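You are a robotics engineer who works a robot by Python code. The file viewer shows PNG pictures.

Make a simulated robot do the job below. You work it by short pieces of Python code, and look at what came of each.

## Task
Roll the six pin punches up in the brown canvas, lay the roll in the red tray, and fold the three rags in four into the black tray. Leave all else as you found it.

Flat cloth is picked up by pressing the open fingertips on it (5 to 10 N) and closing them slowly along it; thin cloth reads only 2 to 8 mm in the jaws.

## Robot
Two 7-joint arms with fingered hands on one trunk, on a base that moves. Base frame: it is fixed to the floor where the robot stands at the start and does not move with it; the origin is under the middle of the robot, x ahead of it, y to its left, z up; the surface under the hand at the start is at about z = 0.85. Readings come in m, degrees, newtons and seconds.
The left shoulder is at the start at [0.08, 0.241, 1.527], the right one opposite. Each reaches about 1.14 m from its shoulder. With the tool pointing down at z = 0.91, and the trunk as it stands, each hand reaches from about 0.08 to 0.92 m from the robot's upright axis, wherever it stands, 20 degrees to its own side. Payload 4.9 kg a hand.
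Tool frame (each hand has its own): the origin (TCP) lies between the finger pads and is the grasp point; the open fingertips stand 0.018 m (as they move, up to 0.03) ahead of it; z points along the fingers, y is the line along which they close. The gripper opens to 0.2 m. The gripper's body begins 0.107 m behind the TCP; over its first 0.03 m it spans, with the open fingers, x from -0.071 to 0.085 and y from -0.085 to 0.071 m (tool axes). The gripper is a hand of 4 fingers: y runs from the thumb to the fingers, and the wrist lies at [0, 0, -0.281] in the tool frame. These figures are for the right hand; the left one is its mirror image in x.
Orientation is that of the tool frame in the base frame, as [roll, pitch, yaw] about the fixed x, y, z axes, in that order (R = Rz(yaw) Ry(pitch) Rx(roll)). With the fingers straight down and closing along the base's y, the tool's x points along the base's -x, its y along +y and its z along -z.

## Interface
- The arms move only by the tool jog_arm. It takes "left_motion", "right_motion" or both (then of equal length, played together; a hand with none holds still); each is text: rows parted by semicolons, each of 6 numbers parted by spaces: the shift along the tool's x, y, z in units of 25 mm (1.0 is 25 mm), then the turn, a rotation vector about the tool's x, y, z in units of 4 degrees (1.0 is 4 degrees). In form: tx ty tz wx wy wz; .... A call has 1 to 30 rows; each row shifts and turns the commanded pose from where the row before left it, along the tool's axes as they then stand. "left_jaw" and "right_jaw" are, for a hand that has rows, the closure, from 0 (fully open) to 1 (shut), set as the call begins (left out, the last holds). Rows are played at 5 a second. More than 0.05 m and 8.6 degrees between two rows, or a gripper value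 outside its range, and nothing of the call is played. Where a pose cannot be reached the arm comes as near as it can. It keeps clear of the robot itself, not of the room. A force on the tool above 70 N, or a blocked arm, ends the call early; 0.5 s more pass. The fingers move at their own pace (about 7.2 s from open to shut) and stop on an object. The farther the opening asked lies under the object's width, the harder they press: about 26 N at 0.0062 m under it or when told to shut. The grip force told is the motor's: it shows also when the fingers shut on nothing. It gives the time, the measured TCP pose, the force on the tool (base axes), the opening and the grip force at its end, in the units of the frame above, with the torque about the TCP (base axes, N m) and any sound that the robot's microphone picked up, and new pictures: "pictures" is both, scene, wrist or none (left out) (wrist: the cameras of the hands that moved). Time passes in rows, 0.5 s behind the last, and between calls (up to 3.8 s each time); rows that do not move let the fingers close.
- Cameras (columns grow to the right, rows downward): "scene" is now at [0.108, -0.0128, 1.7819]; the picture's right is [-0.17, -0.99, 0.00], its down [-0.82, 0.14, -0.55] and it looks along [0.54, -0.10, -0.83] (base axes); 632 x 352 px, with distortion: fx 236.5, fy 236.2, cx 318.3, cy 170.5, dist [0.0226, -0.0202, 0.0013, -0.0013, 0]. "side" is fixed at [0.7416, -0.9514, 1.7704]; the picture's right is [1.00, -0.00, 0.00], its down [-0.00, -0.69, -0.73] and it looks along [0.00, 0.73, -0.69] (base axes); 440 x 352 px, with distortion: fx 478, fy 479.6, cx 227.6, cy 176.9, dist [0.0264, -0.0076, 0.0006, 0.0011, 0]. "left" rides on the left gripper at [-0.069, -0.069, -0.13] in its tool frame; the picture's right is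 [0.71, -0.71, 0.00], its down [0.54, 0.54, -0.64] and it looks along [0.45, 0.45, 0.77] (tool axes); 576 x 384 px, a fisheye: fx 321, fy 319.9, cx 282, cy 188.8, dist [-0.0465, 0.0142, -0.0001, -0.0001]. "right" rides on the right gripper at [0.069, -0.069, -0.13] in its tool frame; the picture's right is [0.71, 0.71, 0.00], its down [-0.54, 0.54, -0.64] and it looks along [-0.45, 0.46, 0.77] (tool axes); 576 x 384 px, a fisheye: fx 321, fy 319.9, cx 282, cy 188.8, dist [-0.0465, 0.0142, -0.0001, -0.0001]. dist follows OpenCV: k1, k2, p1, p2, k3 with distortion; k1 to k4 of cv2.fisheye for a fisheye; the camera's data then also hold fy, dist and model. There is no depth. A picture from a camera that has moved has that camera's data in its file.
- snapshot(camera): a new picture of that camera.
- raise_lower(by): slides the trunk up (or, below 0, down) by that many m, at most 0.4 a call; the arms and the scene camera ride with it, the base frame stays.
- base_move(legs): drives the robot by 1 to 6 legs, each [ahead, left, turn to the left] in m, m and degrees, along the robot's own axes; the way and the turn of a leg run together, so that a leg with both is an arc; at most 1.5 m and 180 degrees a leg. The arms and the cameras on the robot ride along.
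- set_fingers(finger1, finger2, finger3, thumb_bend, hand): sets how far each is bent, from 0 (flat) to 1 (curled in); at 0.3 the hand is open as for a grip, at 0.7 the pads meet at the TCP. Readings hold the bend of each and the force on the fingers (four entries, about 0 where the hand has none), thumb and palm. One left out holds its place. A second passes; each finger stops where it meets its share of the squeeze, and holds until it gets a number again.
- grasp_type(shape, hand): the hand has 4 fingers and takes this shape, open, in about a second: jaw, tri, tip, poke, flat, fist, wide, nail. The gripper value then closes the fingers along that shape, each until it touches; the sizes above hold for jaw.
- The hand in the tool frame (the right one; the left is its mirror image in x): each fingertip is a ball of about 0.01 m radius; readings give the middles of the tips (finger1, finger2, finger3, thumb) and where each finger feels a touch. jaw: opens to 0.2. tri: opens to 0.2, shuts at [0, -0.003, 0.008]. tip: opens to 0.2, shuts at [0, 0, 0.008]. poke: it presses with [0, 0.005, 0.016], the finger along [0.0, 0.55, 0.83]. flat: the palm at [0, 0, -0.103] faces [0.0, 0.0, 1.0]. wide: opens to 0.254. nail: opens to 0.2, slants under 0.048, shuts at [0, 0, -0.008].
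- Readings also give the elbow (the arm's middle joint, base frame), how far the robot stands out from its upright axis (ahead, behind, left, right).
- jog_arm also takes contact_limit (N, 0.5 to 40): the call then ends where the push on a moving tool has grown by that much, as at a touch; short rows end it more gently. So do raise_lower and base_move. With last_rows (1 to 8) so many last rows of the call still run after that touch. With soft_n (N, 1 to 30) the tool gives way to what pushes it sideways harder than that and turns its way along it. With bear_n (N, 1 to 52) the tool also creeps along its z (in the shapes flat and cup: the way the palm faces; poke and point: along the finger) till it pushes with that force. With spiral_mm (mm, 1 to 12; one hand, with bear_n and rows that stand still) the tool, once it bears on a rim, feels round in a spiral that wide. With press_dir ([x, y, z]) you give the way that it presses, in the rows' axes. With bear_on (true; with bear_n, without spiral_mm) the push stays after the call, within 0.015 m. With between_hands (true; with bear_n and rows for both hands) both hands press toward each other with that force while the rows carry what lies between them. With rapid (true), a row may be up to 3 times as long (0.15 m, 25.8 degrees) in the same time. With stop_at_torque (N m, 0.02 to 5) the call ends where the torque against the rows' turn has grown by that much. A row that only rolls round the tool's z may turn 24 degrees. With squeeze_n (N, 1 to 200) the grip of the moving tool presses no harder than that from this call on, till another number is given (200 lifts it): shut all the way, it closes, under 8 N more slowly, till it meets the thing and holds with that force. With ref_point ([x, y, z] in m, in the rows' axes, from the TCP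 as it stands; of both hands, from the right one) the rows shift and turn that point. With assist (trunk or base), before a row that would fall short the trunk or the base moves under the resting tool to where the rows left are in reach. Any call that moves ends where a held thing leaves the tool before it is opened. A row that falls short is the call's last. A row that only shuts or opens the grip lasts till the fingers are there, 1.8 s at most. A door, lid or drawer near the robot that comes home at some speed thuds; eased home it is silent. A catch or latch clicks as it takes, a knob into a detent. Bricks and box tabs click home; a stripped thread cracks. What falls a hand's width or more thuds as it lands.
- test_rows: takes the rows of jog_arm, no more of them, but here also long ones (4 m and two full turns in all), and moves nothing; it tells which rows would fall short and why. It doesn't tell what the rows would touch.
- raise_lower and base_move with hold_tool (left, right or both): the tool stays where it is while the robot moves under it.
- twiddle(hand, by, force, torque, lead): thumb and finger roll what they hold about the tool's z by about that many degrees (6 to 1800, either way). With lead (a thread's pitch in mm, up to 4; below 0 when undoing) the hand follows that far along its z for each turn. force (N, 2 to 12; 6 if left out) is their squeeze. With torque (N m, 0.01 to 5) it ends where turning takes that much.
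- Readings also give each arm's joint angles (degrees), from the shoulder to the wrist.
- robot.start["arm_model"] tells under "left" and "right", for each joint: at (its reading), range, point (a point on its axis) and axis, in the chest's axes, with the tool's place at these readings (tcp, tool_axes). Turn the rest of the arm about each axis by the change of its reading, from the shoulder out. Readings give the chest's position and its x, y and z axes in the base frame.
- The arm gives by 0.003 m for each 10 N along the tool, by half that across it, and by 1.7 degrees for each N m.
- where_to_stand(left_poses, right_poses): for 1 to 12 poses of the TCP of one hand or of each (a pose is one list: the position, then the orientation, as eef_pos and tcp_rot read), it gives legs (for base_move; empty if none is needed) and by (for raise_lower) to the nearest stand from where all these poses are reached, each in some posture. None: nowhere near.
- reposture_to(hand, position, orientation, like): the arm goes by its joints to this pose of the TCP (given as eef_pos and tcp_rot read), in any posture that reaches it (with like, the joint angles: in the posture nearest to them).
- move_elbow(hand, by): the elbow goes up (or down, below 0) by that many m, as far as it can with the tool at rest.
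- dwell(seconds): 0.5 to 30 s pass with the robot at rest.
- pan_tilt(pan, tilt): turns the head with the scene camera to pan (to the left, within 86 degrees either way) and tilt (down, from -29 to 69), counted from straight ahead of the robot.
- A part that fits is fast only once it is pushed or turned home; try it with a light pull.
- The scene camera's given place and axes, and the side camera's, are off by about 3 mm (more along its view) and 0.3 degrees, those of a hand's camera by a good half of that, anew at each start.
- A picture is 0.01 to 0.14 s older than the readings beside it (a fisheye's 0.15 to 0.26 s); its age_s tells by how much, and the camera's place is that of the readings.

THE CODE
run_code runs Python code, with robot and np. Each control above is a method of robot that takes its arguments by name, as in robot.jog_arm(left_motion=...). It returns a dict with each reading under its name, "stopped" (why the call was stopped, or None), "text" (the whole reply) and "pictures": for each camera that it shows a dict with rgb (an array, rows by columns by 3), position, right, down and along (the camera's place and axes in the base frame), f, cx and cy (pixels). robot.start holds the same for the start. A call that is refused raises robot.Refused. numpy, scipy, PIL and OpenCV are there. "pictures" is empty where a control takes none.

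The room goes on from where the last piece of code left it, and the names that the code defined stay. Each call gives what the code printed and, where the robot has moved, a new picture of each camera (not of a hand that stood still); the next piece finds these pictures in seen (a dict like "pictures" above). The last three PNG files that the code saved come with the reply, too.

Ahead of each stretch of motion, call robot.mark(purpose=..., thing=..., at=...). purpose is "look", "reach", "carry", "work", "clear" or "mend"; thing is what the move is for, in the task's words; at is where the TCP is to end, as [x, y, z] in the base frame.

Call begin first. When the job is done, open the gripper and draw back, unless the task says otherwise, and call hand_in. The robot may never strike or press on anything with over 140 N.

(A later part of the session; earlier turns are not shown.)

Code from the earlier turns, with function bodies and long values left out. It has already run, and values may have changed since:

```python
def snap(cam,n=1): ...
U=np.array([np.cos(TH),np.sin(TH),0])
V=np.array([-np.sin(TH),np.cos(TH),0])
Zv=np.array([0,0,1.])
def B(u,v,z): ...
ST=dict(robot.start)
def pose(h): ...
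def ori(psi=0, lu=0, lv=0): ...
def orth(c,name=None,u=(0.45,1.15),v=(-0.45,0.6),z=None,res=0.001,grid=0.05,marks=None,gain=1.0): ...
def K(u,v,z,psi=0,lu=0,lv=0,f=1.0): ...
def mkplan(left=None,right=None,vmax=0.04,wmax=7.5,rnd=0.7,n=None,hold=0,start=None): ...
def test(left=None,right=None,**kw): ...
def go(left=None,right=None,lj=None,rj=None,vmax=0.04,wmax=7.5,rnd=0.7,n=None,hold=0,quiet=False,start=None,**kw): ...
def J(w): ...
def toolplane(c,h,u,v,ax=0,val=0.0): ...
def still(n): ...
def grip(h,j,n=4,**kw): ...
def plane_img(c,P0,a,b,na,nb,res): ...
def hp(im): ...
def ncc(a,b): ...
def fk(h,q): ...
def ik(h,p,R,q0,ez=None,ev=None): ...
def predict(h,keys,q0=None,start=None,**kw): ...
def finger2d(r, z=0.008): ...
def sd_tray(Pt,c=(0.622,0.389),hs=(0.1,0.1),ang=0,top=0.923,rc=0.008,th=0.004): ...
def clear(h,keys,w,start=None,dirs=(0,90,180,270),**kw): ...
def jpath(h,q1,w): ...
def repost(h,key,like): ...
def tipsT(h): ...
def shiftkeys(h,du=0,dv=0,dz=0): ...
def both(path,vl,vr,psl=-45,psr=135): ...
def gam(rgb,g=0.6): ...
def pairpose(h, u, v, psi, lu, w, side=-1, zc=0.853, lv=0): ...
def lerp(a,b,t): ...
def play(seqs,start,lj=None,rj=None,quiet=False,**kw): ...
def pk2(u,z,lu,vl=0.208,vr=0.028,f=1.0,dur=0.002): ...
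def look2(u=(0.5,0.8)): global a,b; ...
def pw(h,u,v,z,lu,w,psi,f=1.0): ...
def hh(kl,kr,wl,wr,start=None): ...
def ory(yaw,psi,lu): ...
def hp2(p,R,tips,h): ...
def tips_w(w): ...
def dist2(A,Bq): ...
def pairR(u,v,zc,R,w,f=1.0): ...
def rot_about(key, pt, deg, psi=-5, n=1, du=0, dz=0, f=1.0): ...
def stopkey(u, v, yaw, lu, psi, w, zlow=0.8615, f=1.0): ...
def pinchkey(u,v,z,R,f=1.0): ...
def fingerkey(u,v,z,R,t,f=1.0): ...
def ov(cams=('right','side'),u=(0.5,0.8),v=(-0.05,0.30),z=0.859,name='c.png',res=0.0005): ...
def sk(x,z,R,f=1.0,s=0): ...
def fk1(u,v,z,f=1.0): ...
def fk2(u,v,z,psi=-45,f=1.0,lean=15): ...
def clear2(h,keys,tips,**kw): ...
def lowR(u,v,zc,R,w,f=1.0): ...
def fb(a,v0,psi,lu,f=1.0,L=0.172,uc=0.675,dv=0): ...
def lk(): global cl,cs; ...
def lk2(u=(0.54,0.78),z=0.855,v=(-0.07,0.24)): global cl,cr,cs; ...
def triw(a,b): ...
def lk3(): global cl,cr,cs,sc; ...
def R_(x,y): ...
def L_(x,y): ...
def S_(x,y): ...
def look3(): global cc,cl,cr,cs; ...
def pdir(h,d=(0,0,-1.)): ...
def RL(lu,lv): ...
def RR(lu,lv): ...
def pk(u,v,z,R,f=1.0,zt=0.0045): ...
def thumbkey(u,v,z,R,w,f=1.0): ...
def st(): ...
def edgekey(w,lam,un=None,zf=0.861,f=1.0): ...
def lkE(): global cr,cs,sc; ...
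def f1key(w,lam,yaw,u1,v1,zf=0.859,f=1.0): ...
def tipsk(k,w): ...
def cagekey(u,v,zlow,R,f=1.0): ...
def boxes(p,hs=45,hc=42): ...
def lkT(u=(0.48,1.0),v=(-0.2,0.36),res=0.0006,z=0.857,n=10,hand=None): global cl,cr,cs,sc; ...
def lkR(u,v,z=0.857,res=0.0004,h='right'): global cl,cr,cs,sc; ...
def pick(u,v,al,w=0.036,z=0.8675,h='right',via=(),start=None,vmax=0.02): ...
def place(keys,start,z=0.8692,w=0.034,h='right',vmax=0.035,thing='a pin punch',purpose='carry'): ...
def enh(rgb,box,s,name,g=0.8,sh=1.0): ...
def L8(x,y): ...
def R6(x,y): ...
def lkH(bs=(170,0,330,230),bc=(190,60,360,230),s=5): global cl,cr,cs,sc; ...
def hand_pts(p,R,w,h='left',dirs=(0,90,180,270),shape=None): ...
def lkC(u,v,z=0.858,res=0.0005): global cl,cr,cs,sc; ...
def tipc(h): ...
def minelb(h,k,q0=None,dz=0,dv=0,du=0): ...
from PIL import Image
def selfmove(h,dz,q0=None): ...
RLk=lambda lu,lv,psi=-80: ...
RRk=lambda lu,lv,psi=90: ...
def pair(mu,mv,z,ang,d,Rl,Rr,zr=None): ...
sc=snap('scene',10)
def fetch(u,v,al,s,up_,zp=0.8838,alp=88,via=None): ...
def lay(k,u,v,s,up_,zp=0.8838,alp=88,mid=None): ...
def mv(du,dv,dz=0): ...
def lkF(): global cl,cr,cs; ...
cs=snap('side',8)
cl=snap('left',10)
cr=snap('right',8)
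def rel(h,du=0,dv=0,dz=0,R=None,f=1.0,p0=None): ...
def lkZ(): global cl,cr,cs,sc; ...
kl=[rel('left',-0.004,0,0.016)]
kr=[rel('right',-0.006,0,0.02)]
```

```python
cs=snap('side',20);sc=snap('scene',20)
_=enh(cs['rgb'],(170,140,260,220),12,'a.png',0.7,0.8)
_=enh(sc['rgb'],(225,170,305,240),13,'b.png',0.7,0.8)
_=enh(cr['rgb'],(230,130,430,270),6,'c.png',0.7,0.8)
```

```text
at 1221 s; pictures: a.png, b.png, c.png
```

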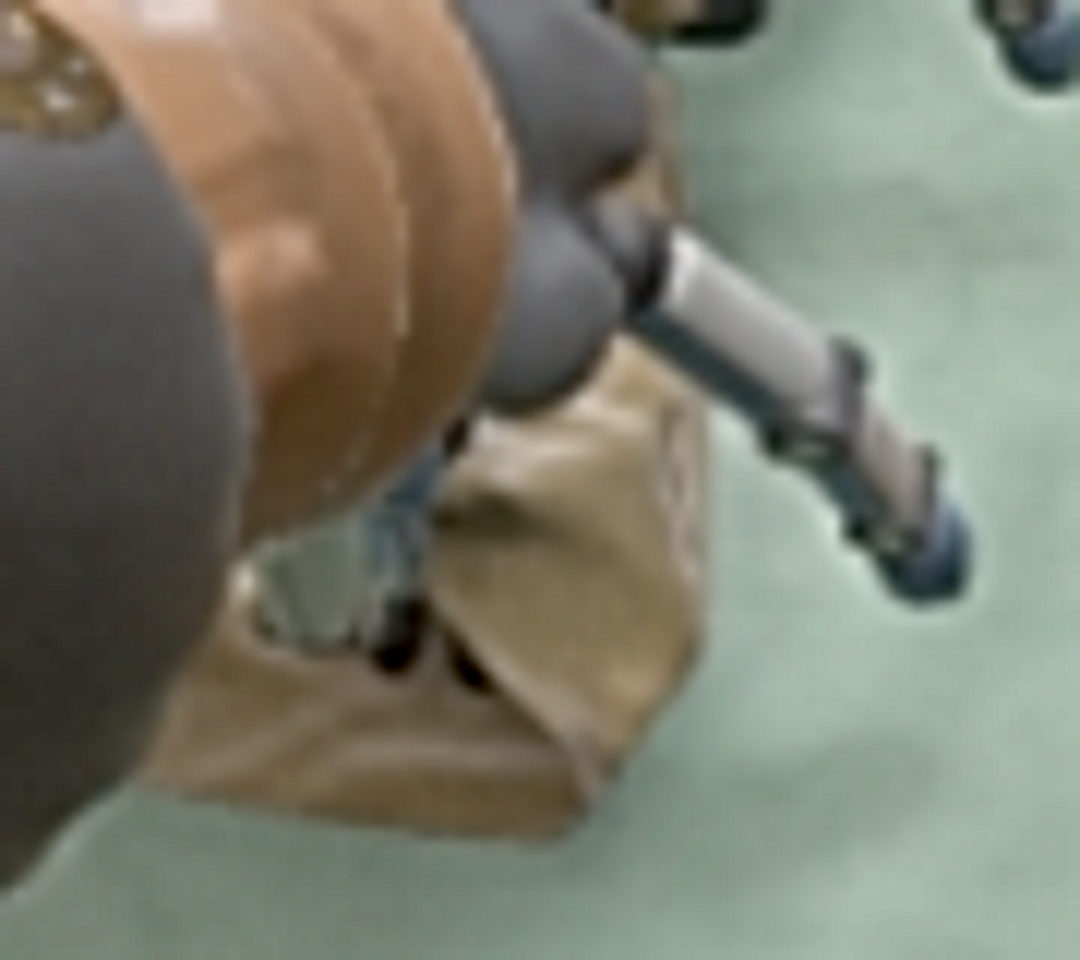

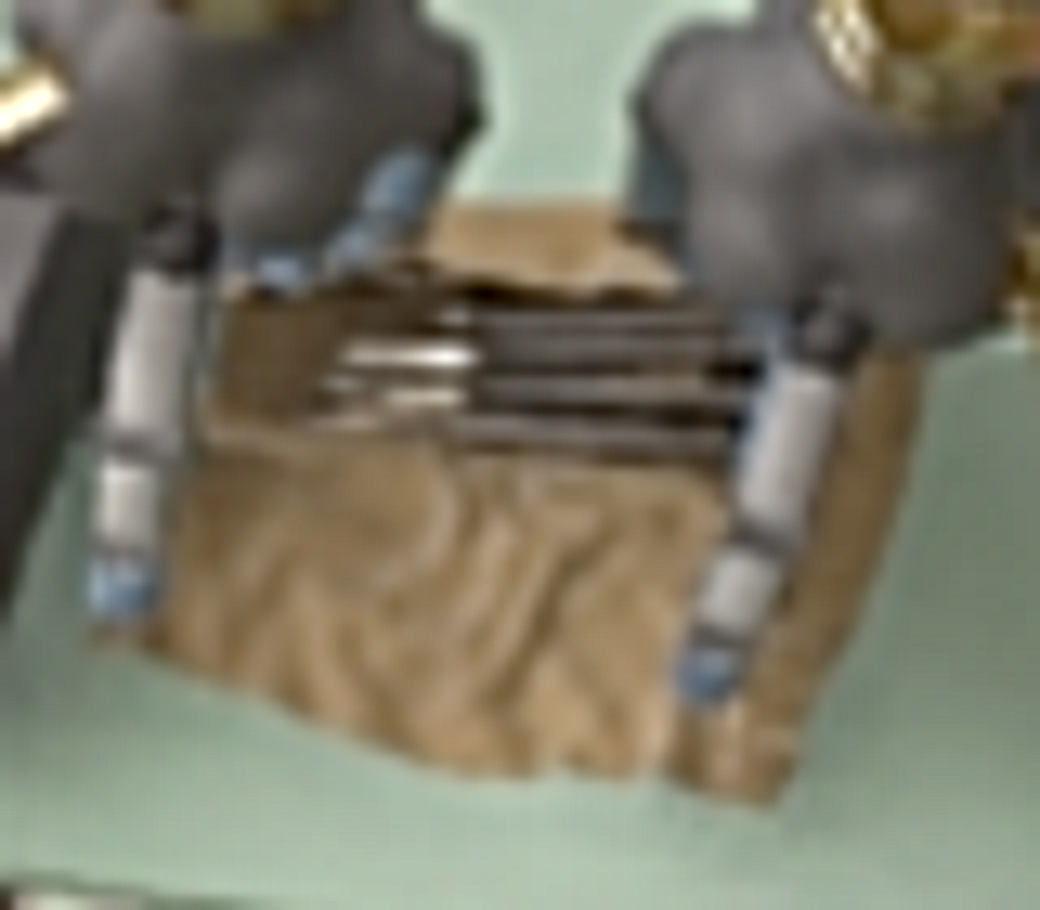

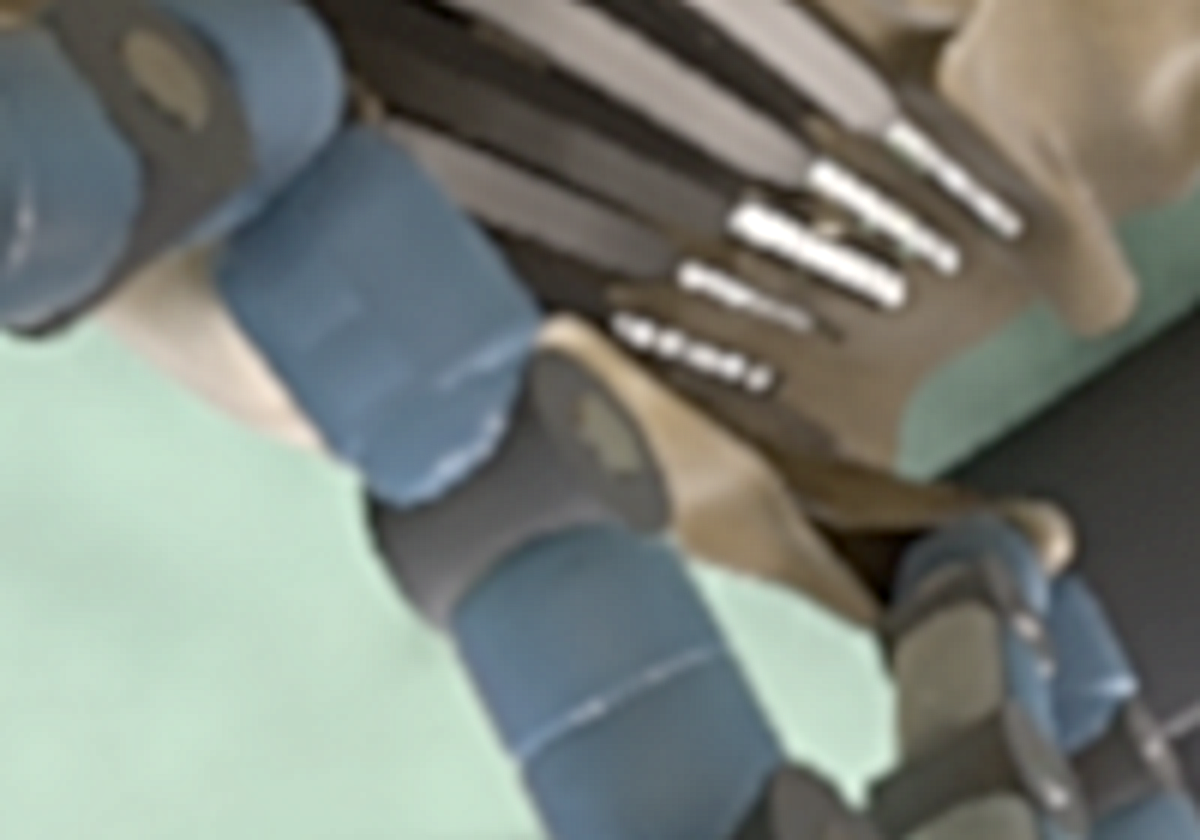

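```python
kl=[rel('left',0.002,0,0.008)];kr=[rel('right',0.004,-0.008,0.024)]
robot.mark(purpose='work',thing='brown canvas',at=[float(x) for x in kr[-1][0]])
go(left=kl,right=kr,vmax=0.005,hold=2)
def lkZ():
    global cl,cr,cs,sc
    cl=snap('left',8);cr=snap('right',8);sc=snap('scene',12);cs=snap('side',12)
    A=enh(cl['rgb'],(80,80,360,340),3,None,0.65,0.8);Bq=enh(cr['rgb'],(170,30,450,290),3,None,0.65,0.8)
    Image.fromarray(np.hstack([A,Bq])).save('a.png')
    A=enh(cs['rgb'],(170,140,260,220),9,None,0.7,0.8);Bq=enh(sc['rgb'],(222,165,312,245),9,None,0.7,0.8)
    Image.fromarray(np.hstack([A,Bq])).save('b.png')
    Image.fromarray(np.hstack([orth(c,None,u=(0.52,0.82),v=(-0.02,0.30),z=0.862,res=0.0005,gain=1.4,grid=0.02,marks=tipsT('left')+tipsT('right')) for c in (cl,cr,sc)])).save('c.png')
    for h in ('left','right'):
        t=np.array(ST[h+'_fingertips']);print(h,'tipgap',round(np.linalg.norm(t[1]-t[3]),4),'F',ST[h+'_mean force'],'grip',ST[h+'_finger_force'])
lkZ()
```

```text
t 1223.2 stopped None
left uvz [0.6873 0.2274 0.929 ] psi,lu,lv [-90.1  -0.2 -13.9] F [-0.3, -2.8, -0.7] w 0.0 grip 25.8 ff [0.1, 0.1, 0.1, 0.0, 0.1, 0.1] 
    elbow [0.4091 0.428  1.363 ] q [39.5, 70.5, -115.3, 99.2, 55.9, -80.6, -37.1]
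right uvz [0.6879 0.0452 0.9447] psi,lu,lv [ 91.1   0.2 -18.2] F [1.9, 1.0, -0.3] w 0.0069 grip 26.2 ff [0.1, 0.1, 0.1, 0.1, 0.0, 0.1] 
    elbow [ 0.7258 -0.42    1.385 ] q [30.9, 73.9, -119.2, 105.8, 59.8, -50.2, 13.5]
    err left [-0.0001  0.0007  0.    ] 0.0 rows 9
    err right [0.0001 0.0002 0.0002] 0.1 rows 9
    ["left joints allow a turn about the tool's z of: [150.0, -260.0]", "right joints allow a turn about the tool's z of: [210.0, -220.0]", 'stops so far: 1']
left tipgap 0.0171 F [-0.35, -2.63, -0.66] grip 25.8
right tipgap 0.0156 F [1.31, 0.66, -0.93] grip 26.2
at 1223 s; pictures: scene, right, left, side, a.png, b.png, c.png
```

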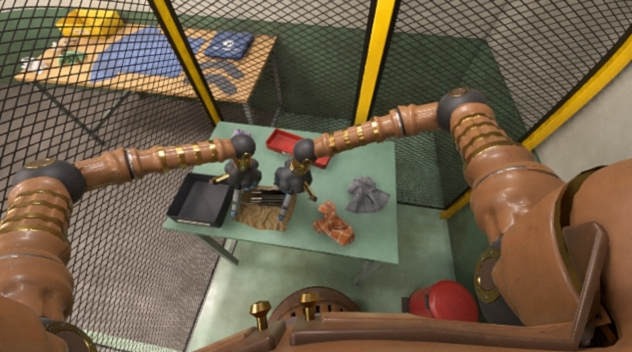

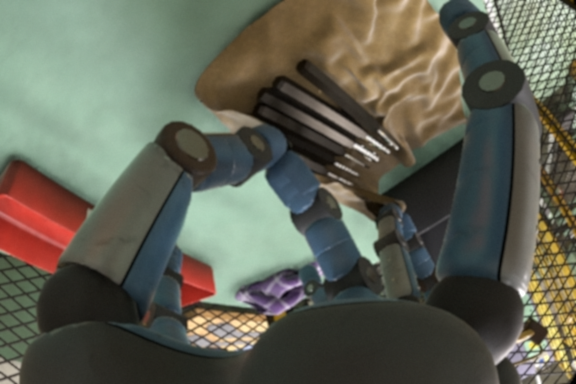

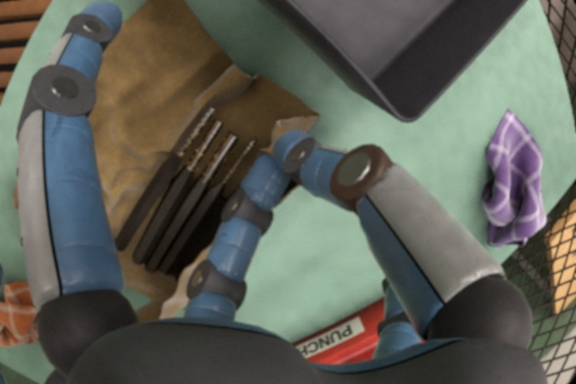

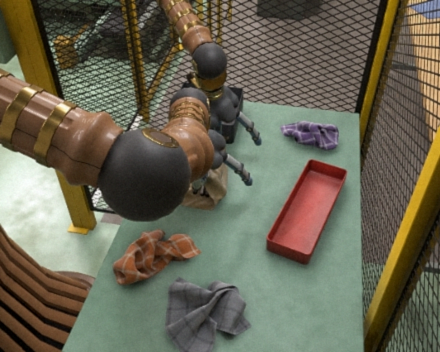

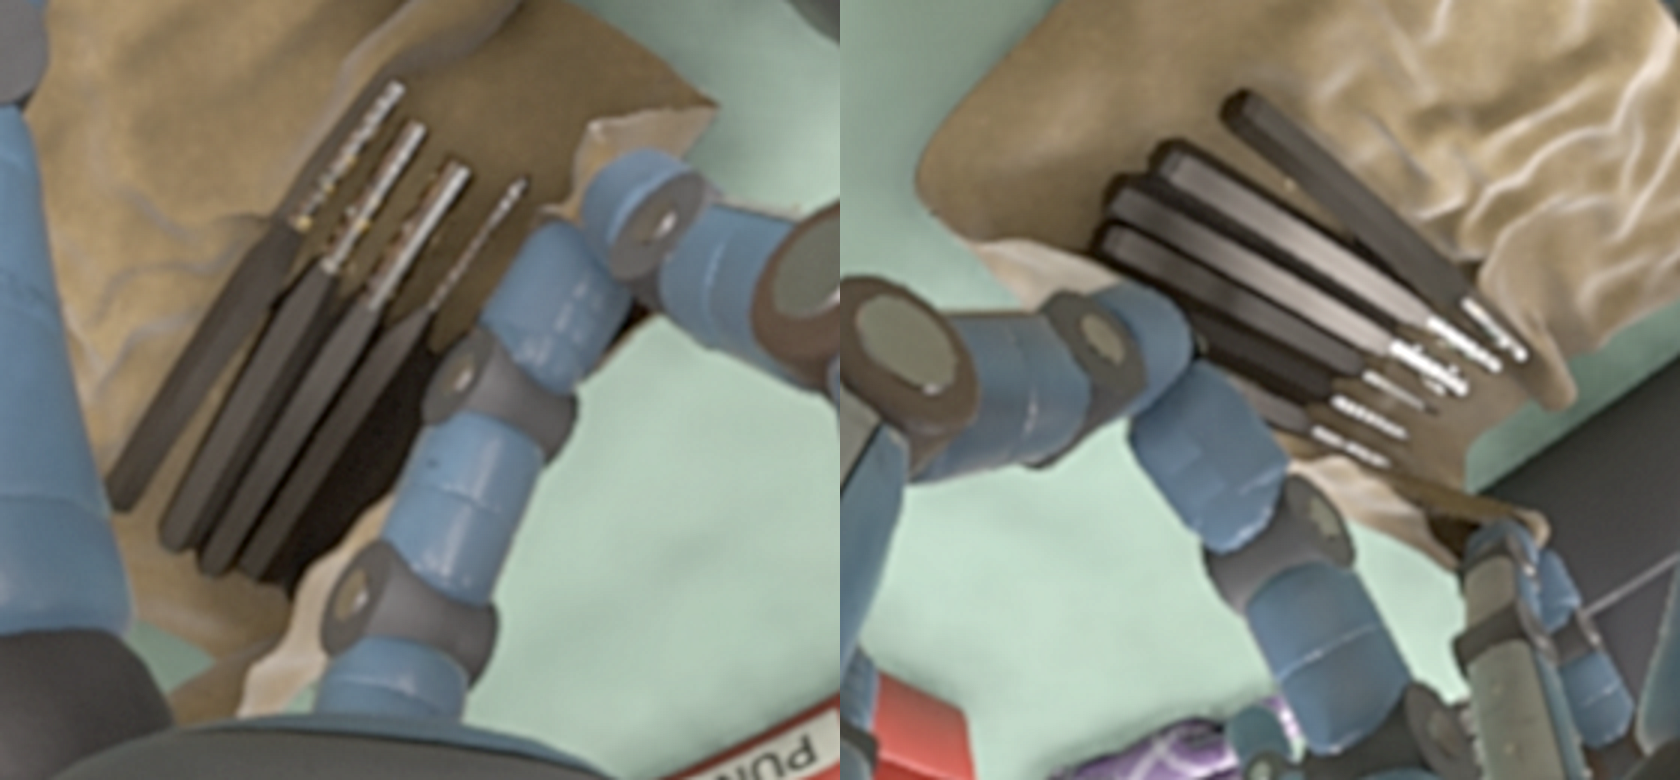

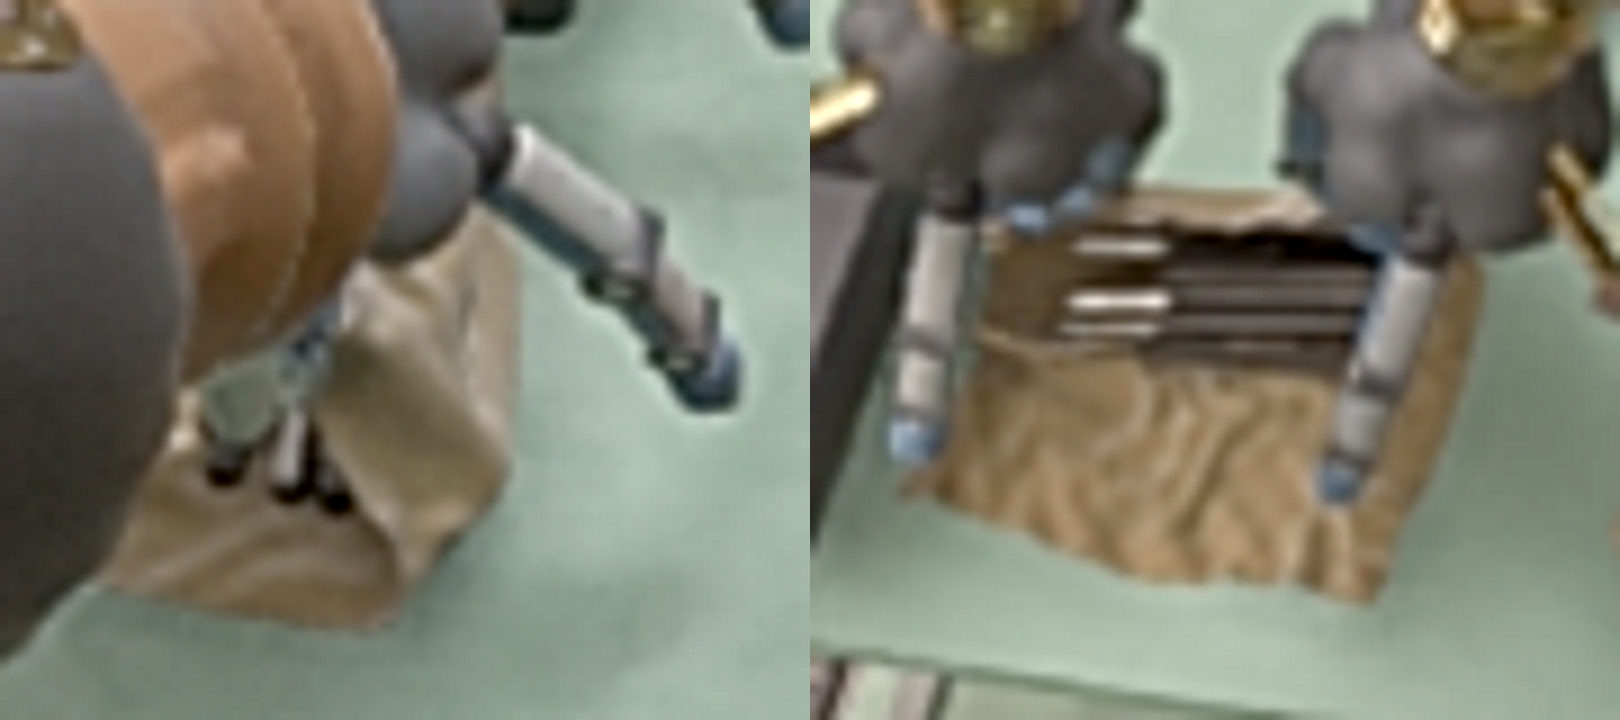

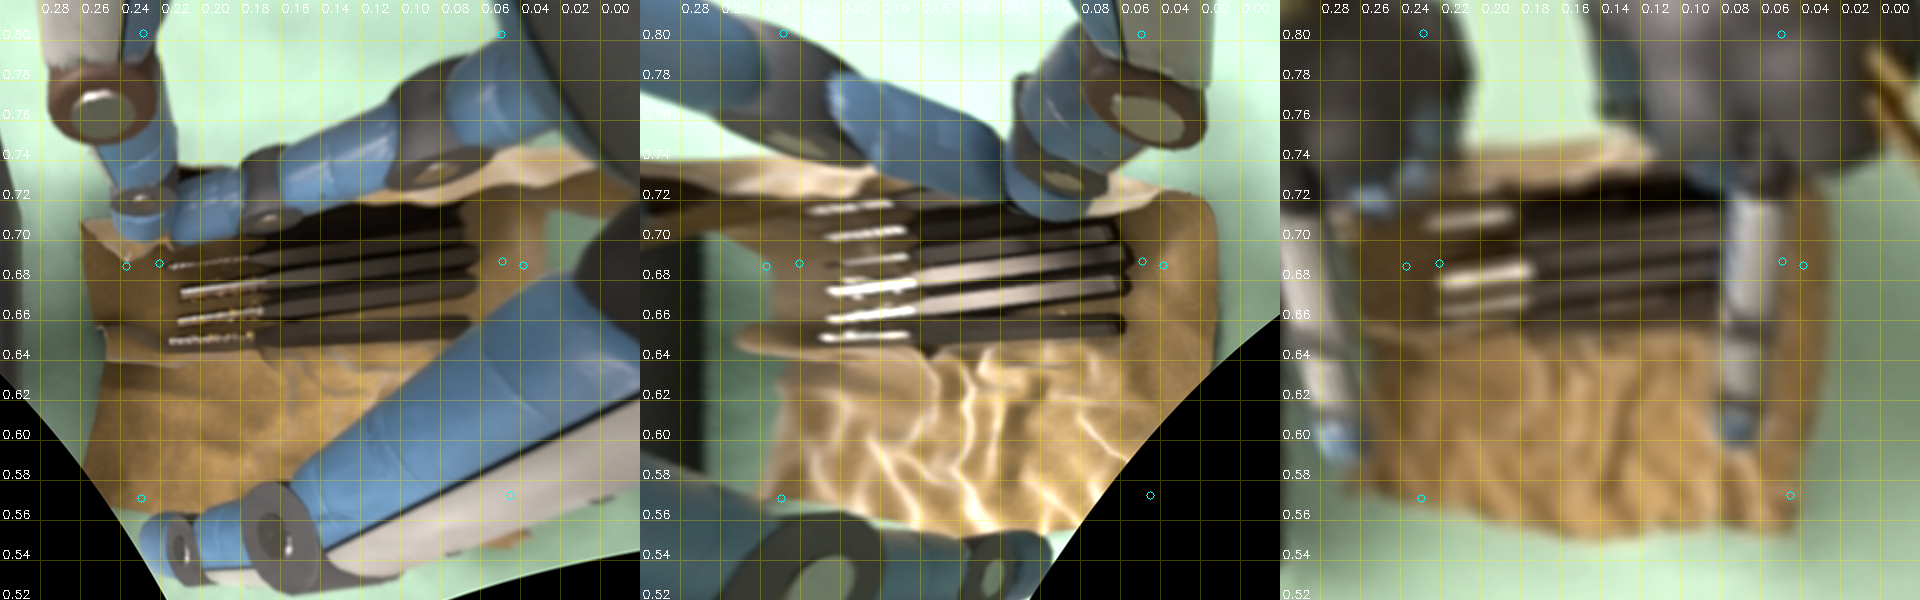

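```python
kl=[rel('left',0.004,0,0.014)];kr=[rel('right',0.004,0,0.02)]
robot.mark(purpose='work',thing='brown canvas',at=[float(x) for x in kr[-1][0]])
go(left=kl,right=kr,vmax=0.005,hold=2)
lkZ()
```

```text
t 1225.0 stopped None
left uvz [0.6914 0.2269 0.9432] psi,lu,lv [-90.1  -0.2 -13.9] F [0.6, -1.8, -2.2] w 0.0 grip 25.7 ff [0.1, 0.0, 0.1, 0.1, 0.0, 0.1] 
    elbow [0.4118 0.4296 1.37  ] q [39.5, 71.4, -114.2, 100.0, 56.9, -81.6, -37.3]
right uvz [0.6913 0.0454 0.9642] psi,lu,lv [ 91.1   0.2 -18.1] F [2.2, -2.8, -2.0] w 0.0069 grip 25.8 ff [0.1, 0.1, 0.0, 0.0, 0.0, 0.1] 
    elbow [ 0.7301 -0.4212  1.401 ] q [31.0, 75.9, -118.3, 107.2, 61.5, -50.7, 13.7]
    err left [ 0.0001 -0.0005  0.0002] 0.0 rows 8
    err right [-0.0006  0.0002 -0.0005] 0.1 rows 8
    ["left joints allow a turn about the tool's z of: [150.0, -260.0]", "right joints allow a turn about the tool's z of: [200.0, -210.0]", 'stops so far: 1']
left tipgap 0.0171 F [0.46, -1.81, -1.98] grip 25.7
right tipgap 0.0153 F [2.19, -2.63, -2.1] grip 25.8
at 1225 s; pictures: scene, right, left, side, a.png, b.png, c.png
```

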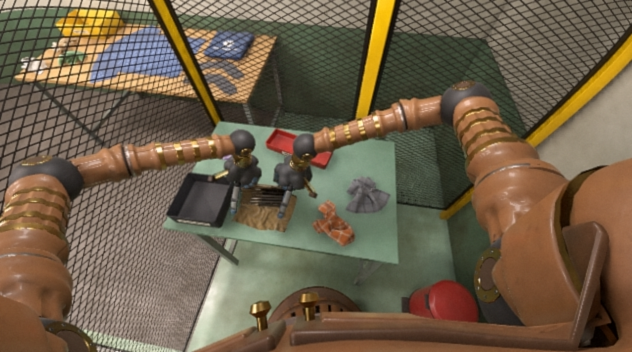

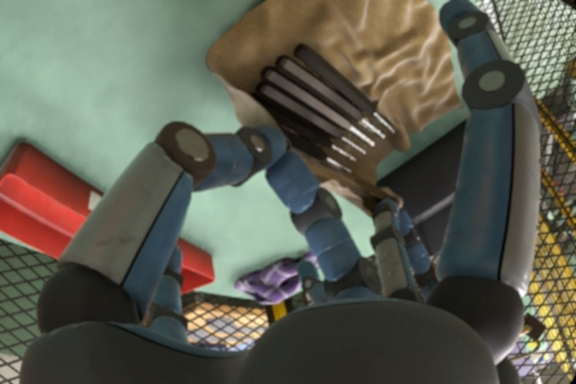

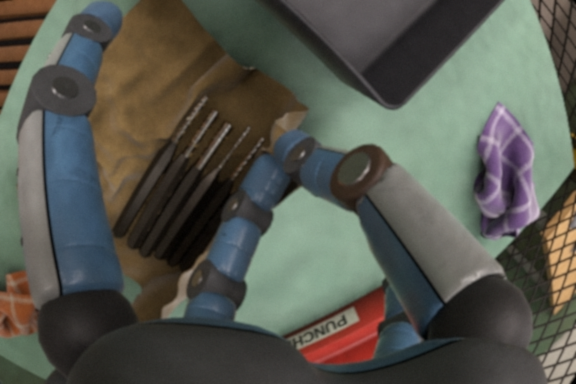

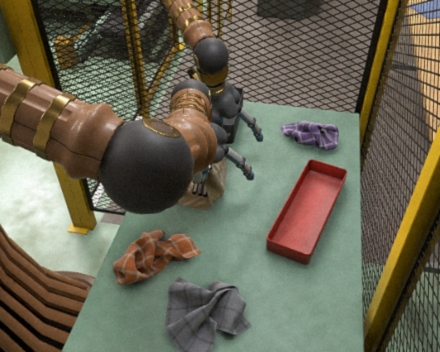

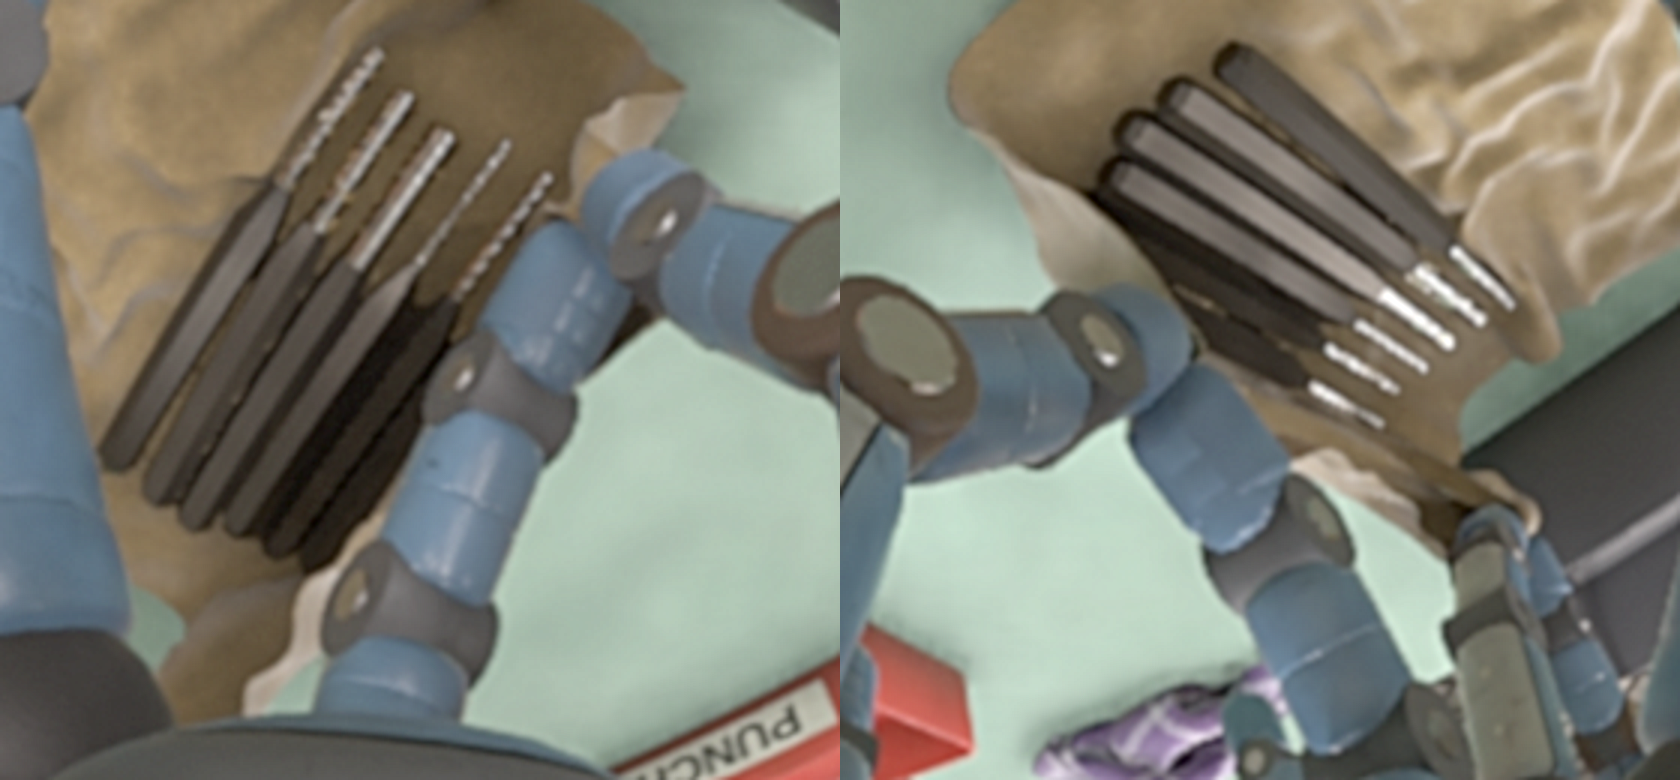

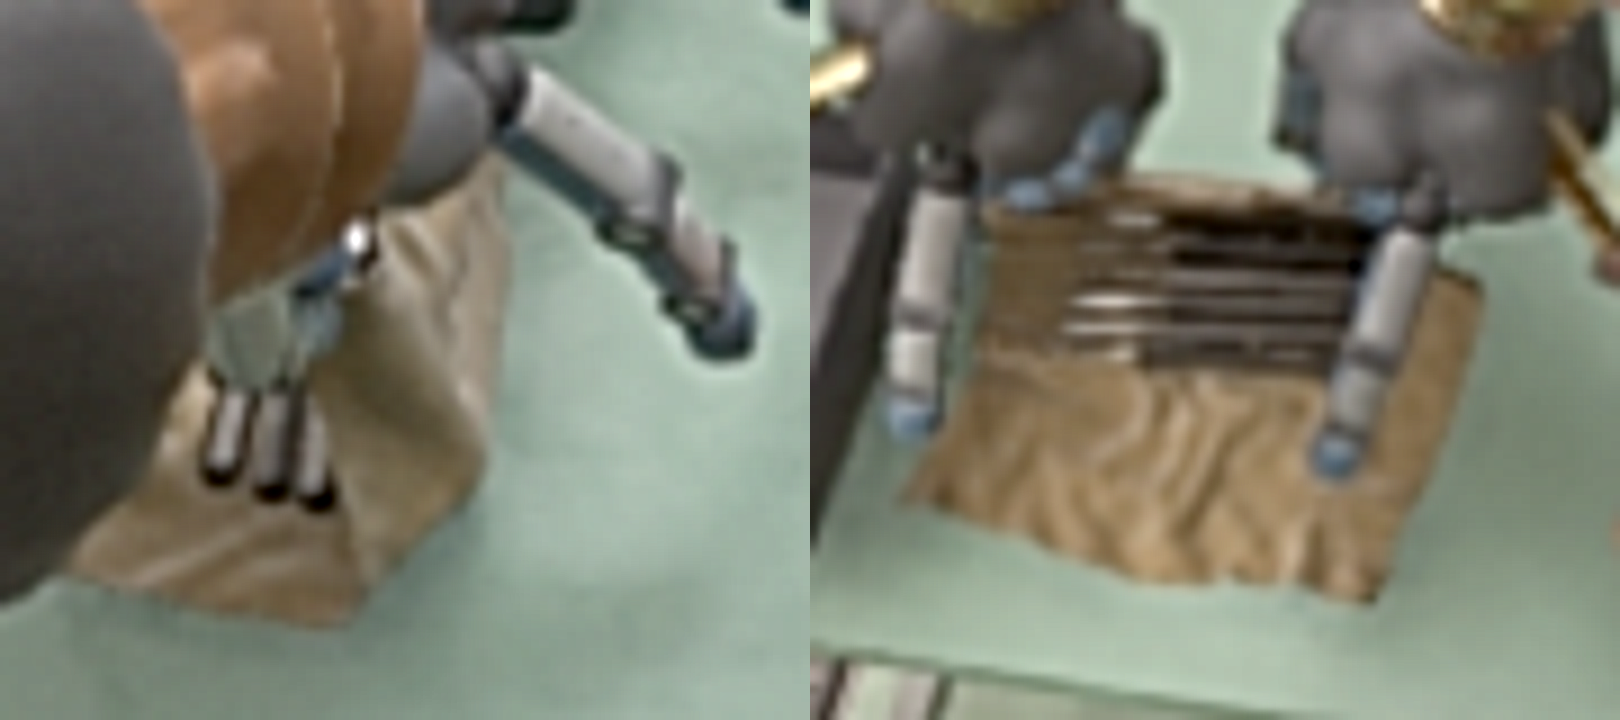

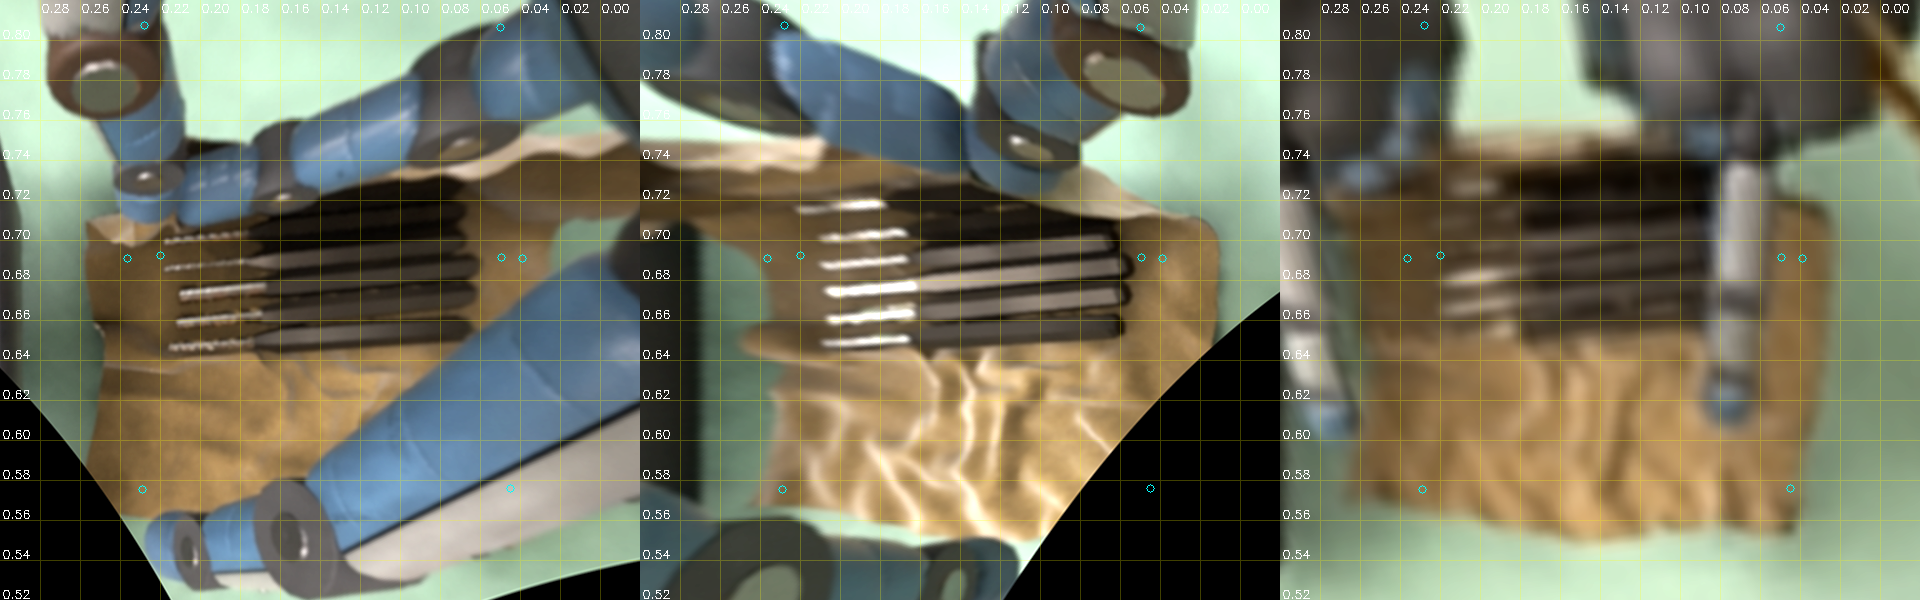

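```python
print(tipc('left'),tipc('right'))
Rl=pose('left')[1];Rr=pose('right')[1]
def pk(h,u,v,z,R,f=1.0):
    t=np.array(ST[h+'_fingertips']);c=(t[1]+t[3])/2
    return (B(u,v,z)-R.apply(c),R,f)
Rl2=ori(-90,0,-18);Rr2=ori(91,0,-16)
kl=[pk('left',0.664,0.228,0.914,Rl),pk('left',0.648,0.227,0.892,Rl2),pk('left',0.640,0.226,0.872,Rl2,0.7)]
kr=[pk('right',0.666,0.045,0.929,Rr),pk('right',0.646,0.042,0.902,Rr2),pk('right',0.638,0.040,0.876,Rr2,0.7)]
hh(kl,kr,0.0,0.0);clear('left',kl,0.0);clear('right',kr,0.0);predict('left',kl)
s={'left':kl[-1][:2],'right':kr[-1][:2]}
for w in (0.015,0.024,0.03):
    clear('left',[kl[-1],rel('left',0,0,0.002,p0=kl[-1][:2])],w,start=s);hh([rel('left',0,0,0.002,p0=kl[-1][:2])],[rel('right',0,0,0.002,p0=kr[-1][:2])],w,w,start=s)
```

```text
[0.6916 0.2282 0.9332] [0.6913 0.0442 0.9587]
hand-hand mm [32. 32. 28. 27. 28.]
left clearance mm black,red,table,lfence,bfence [ 17.8 120.6   9.7 280.2 293.4] at rows [3 0 3 0 0]
right clearance mm black,red,table,lfence,bfence [192.   89.    9.5 465.  290.1] at rows [4 1 4 1 0]
left pred elbow v range 0.4205 0.4302 end [0.4008 0.4205 1.3353] q [  40.   67. -121.  100.   49.  -81.  -32.] maxerr 0.0
left clearance mm black,red,table,lfence,bfence [ 14.9 146.6   8.3 283.1 333.7] at rows [0 0 0 0 0]
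hand-hand mm [26. 26.]
left clearance mm black,red,table,lfence,bfence [ 10.5 146.6   6.9 280.9 333.7] at rows [0 0 0 0 0]
hand-hand mm [24. 24.]
left clearance mm black,red,table,lfence,bfence [  8.  146.6   6.  279.4 333.7] at rows [0 0 0 0 0]
hand-hand mm [23. 23.]
at 1225 s; pictures: none, as the robot has not moved
```

```python
robot.mark(purpose='work',thing='brown canvas',at=[float(x) for x in kr[-1][0]])
go(left=kl,right=kr,vmax=0.012,hold=2)
lkZ()
```

```text
t 1227.8 stopped None
left uvz [0.6397 0.2248 0.8813] psi,lu,lv [-90.1  -0.  -18.1] F [0.8, -3.1, 0.6] w 0.0 grip 26.7 ff [0.0, 0.0, 0.0, 0.1, 0.1, 0.0] 
    elbow [0.399  0.4221 1.338 ] q [40.0, 67.5, -121.8, 100.9, 48.8, -81.3, -31.1]
right uvz [0.6384 0.041  0.8819] psi,lu,lv [ 90.7  -0.1 -16.1] F [1.6, 0.3, -1.4] w 0.0069 grip 25.9 ff [0.0, 0.1, 0.1, 0.0, 0.0, 0.0] 
    elbow [ 0.7094 -0.4026  1.3389] q [28.7, 67.9, -123.3, 104.3, 51.1, -51.2, 19.9]
    err left [-0.0001  0.0008 -0.0006] 0.14 rows 13
    err right [ 0.0003 -0.0005  0.0005] 0.28 rows 13
    ["left joints allow a turn about the tool's z of: [160.0, -260.0]", "right joints allow a turn about the tool's z of: [210.0, -220.0]", 'stops so far: 1']
left tipgap 0.0171 F [0.24, -2.98, 0.23] grip 26.7
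right tipgap 0.0153 F [1.57, 0.28, -1.09] grip 25.9
at 1228 s; pictures: scene, right, left, side, a.png, b.png, c.png
```

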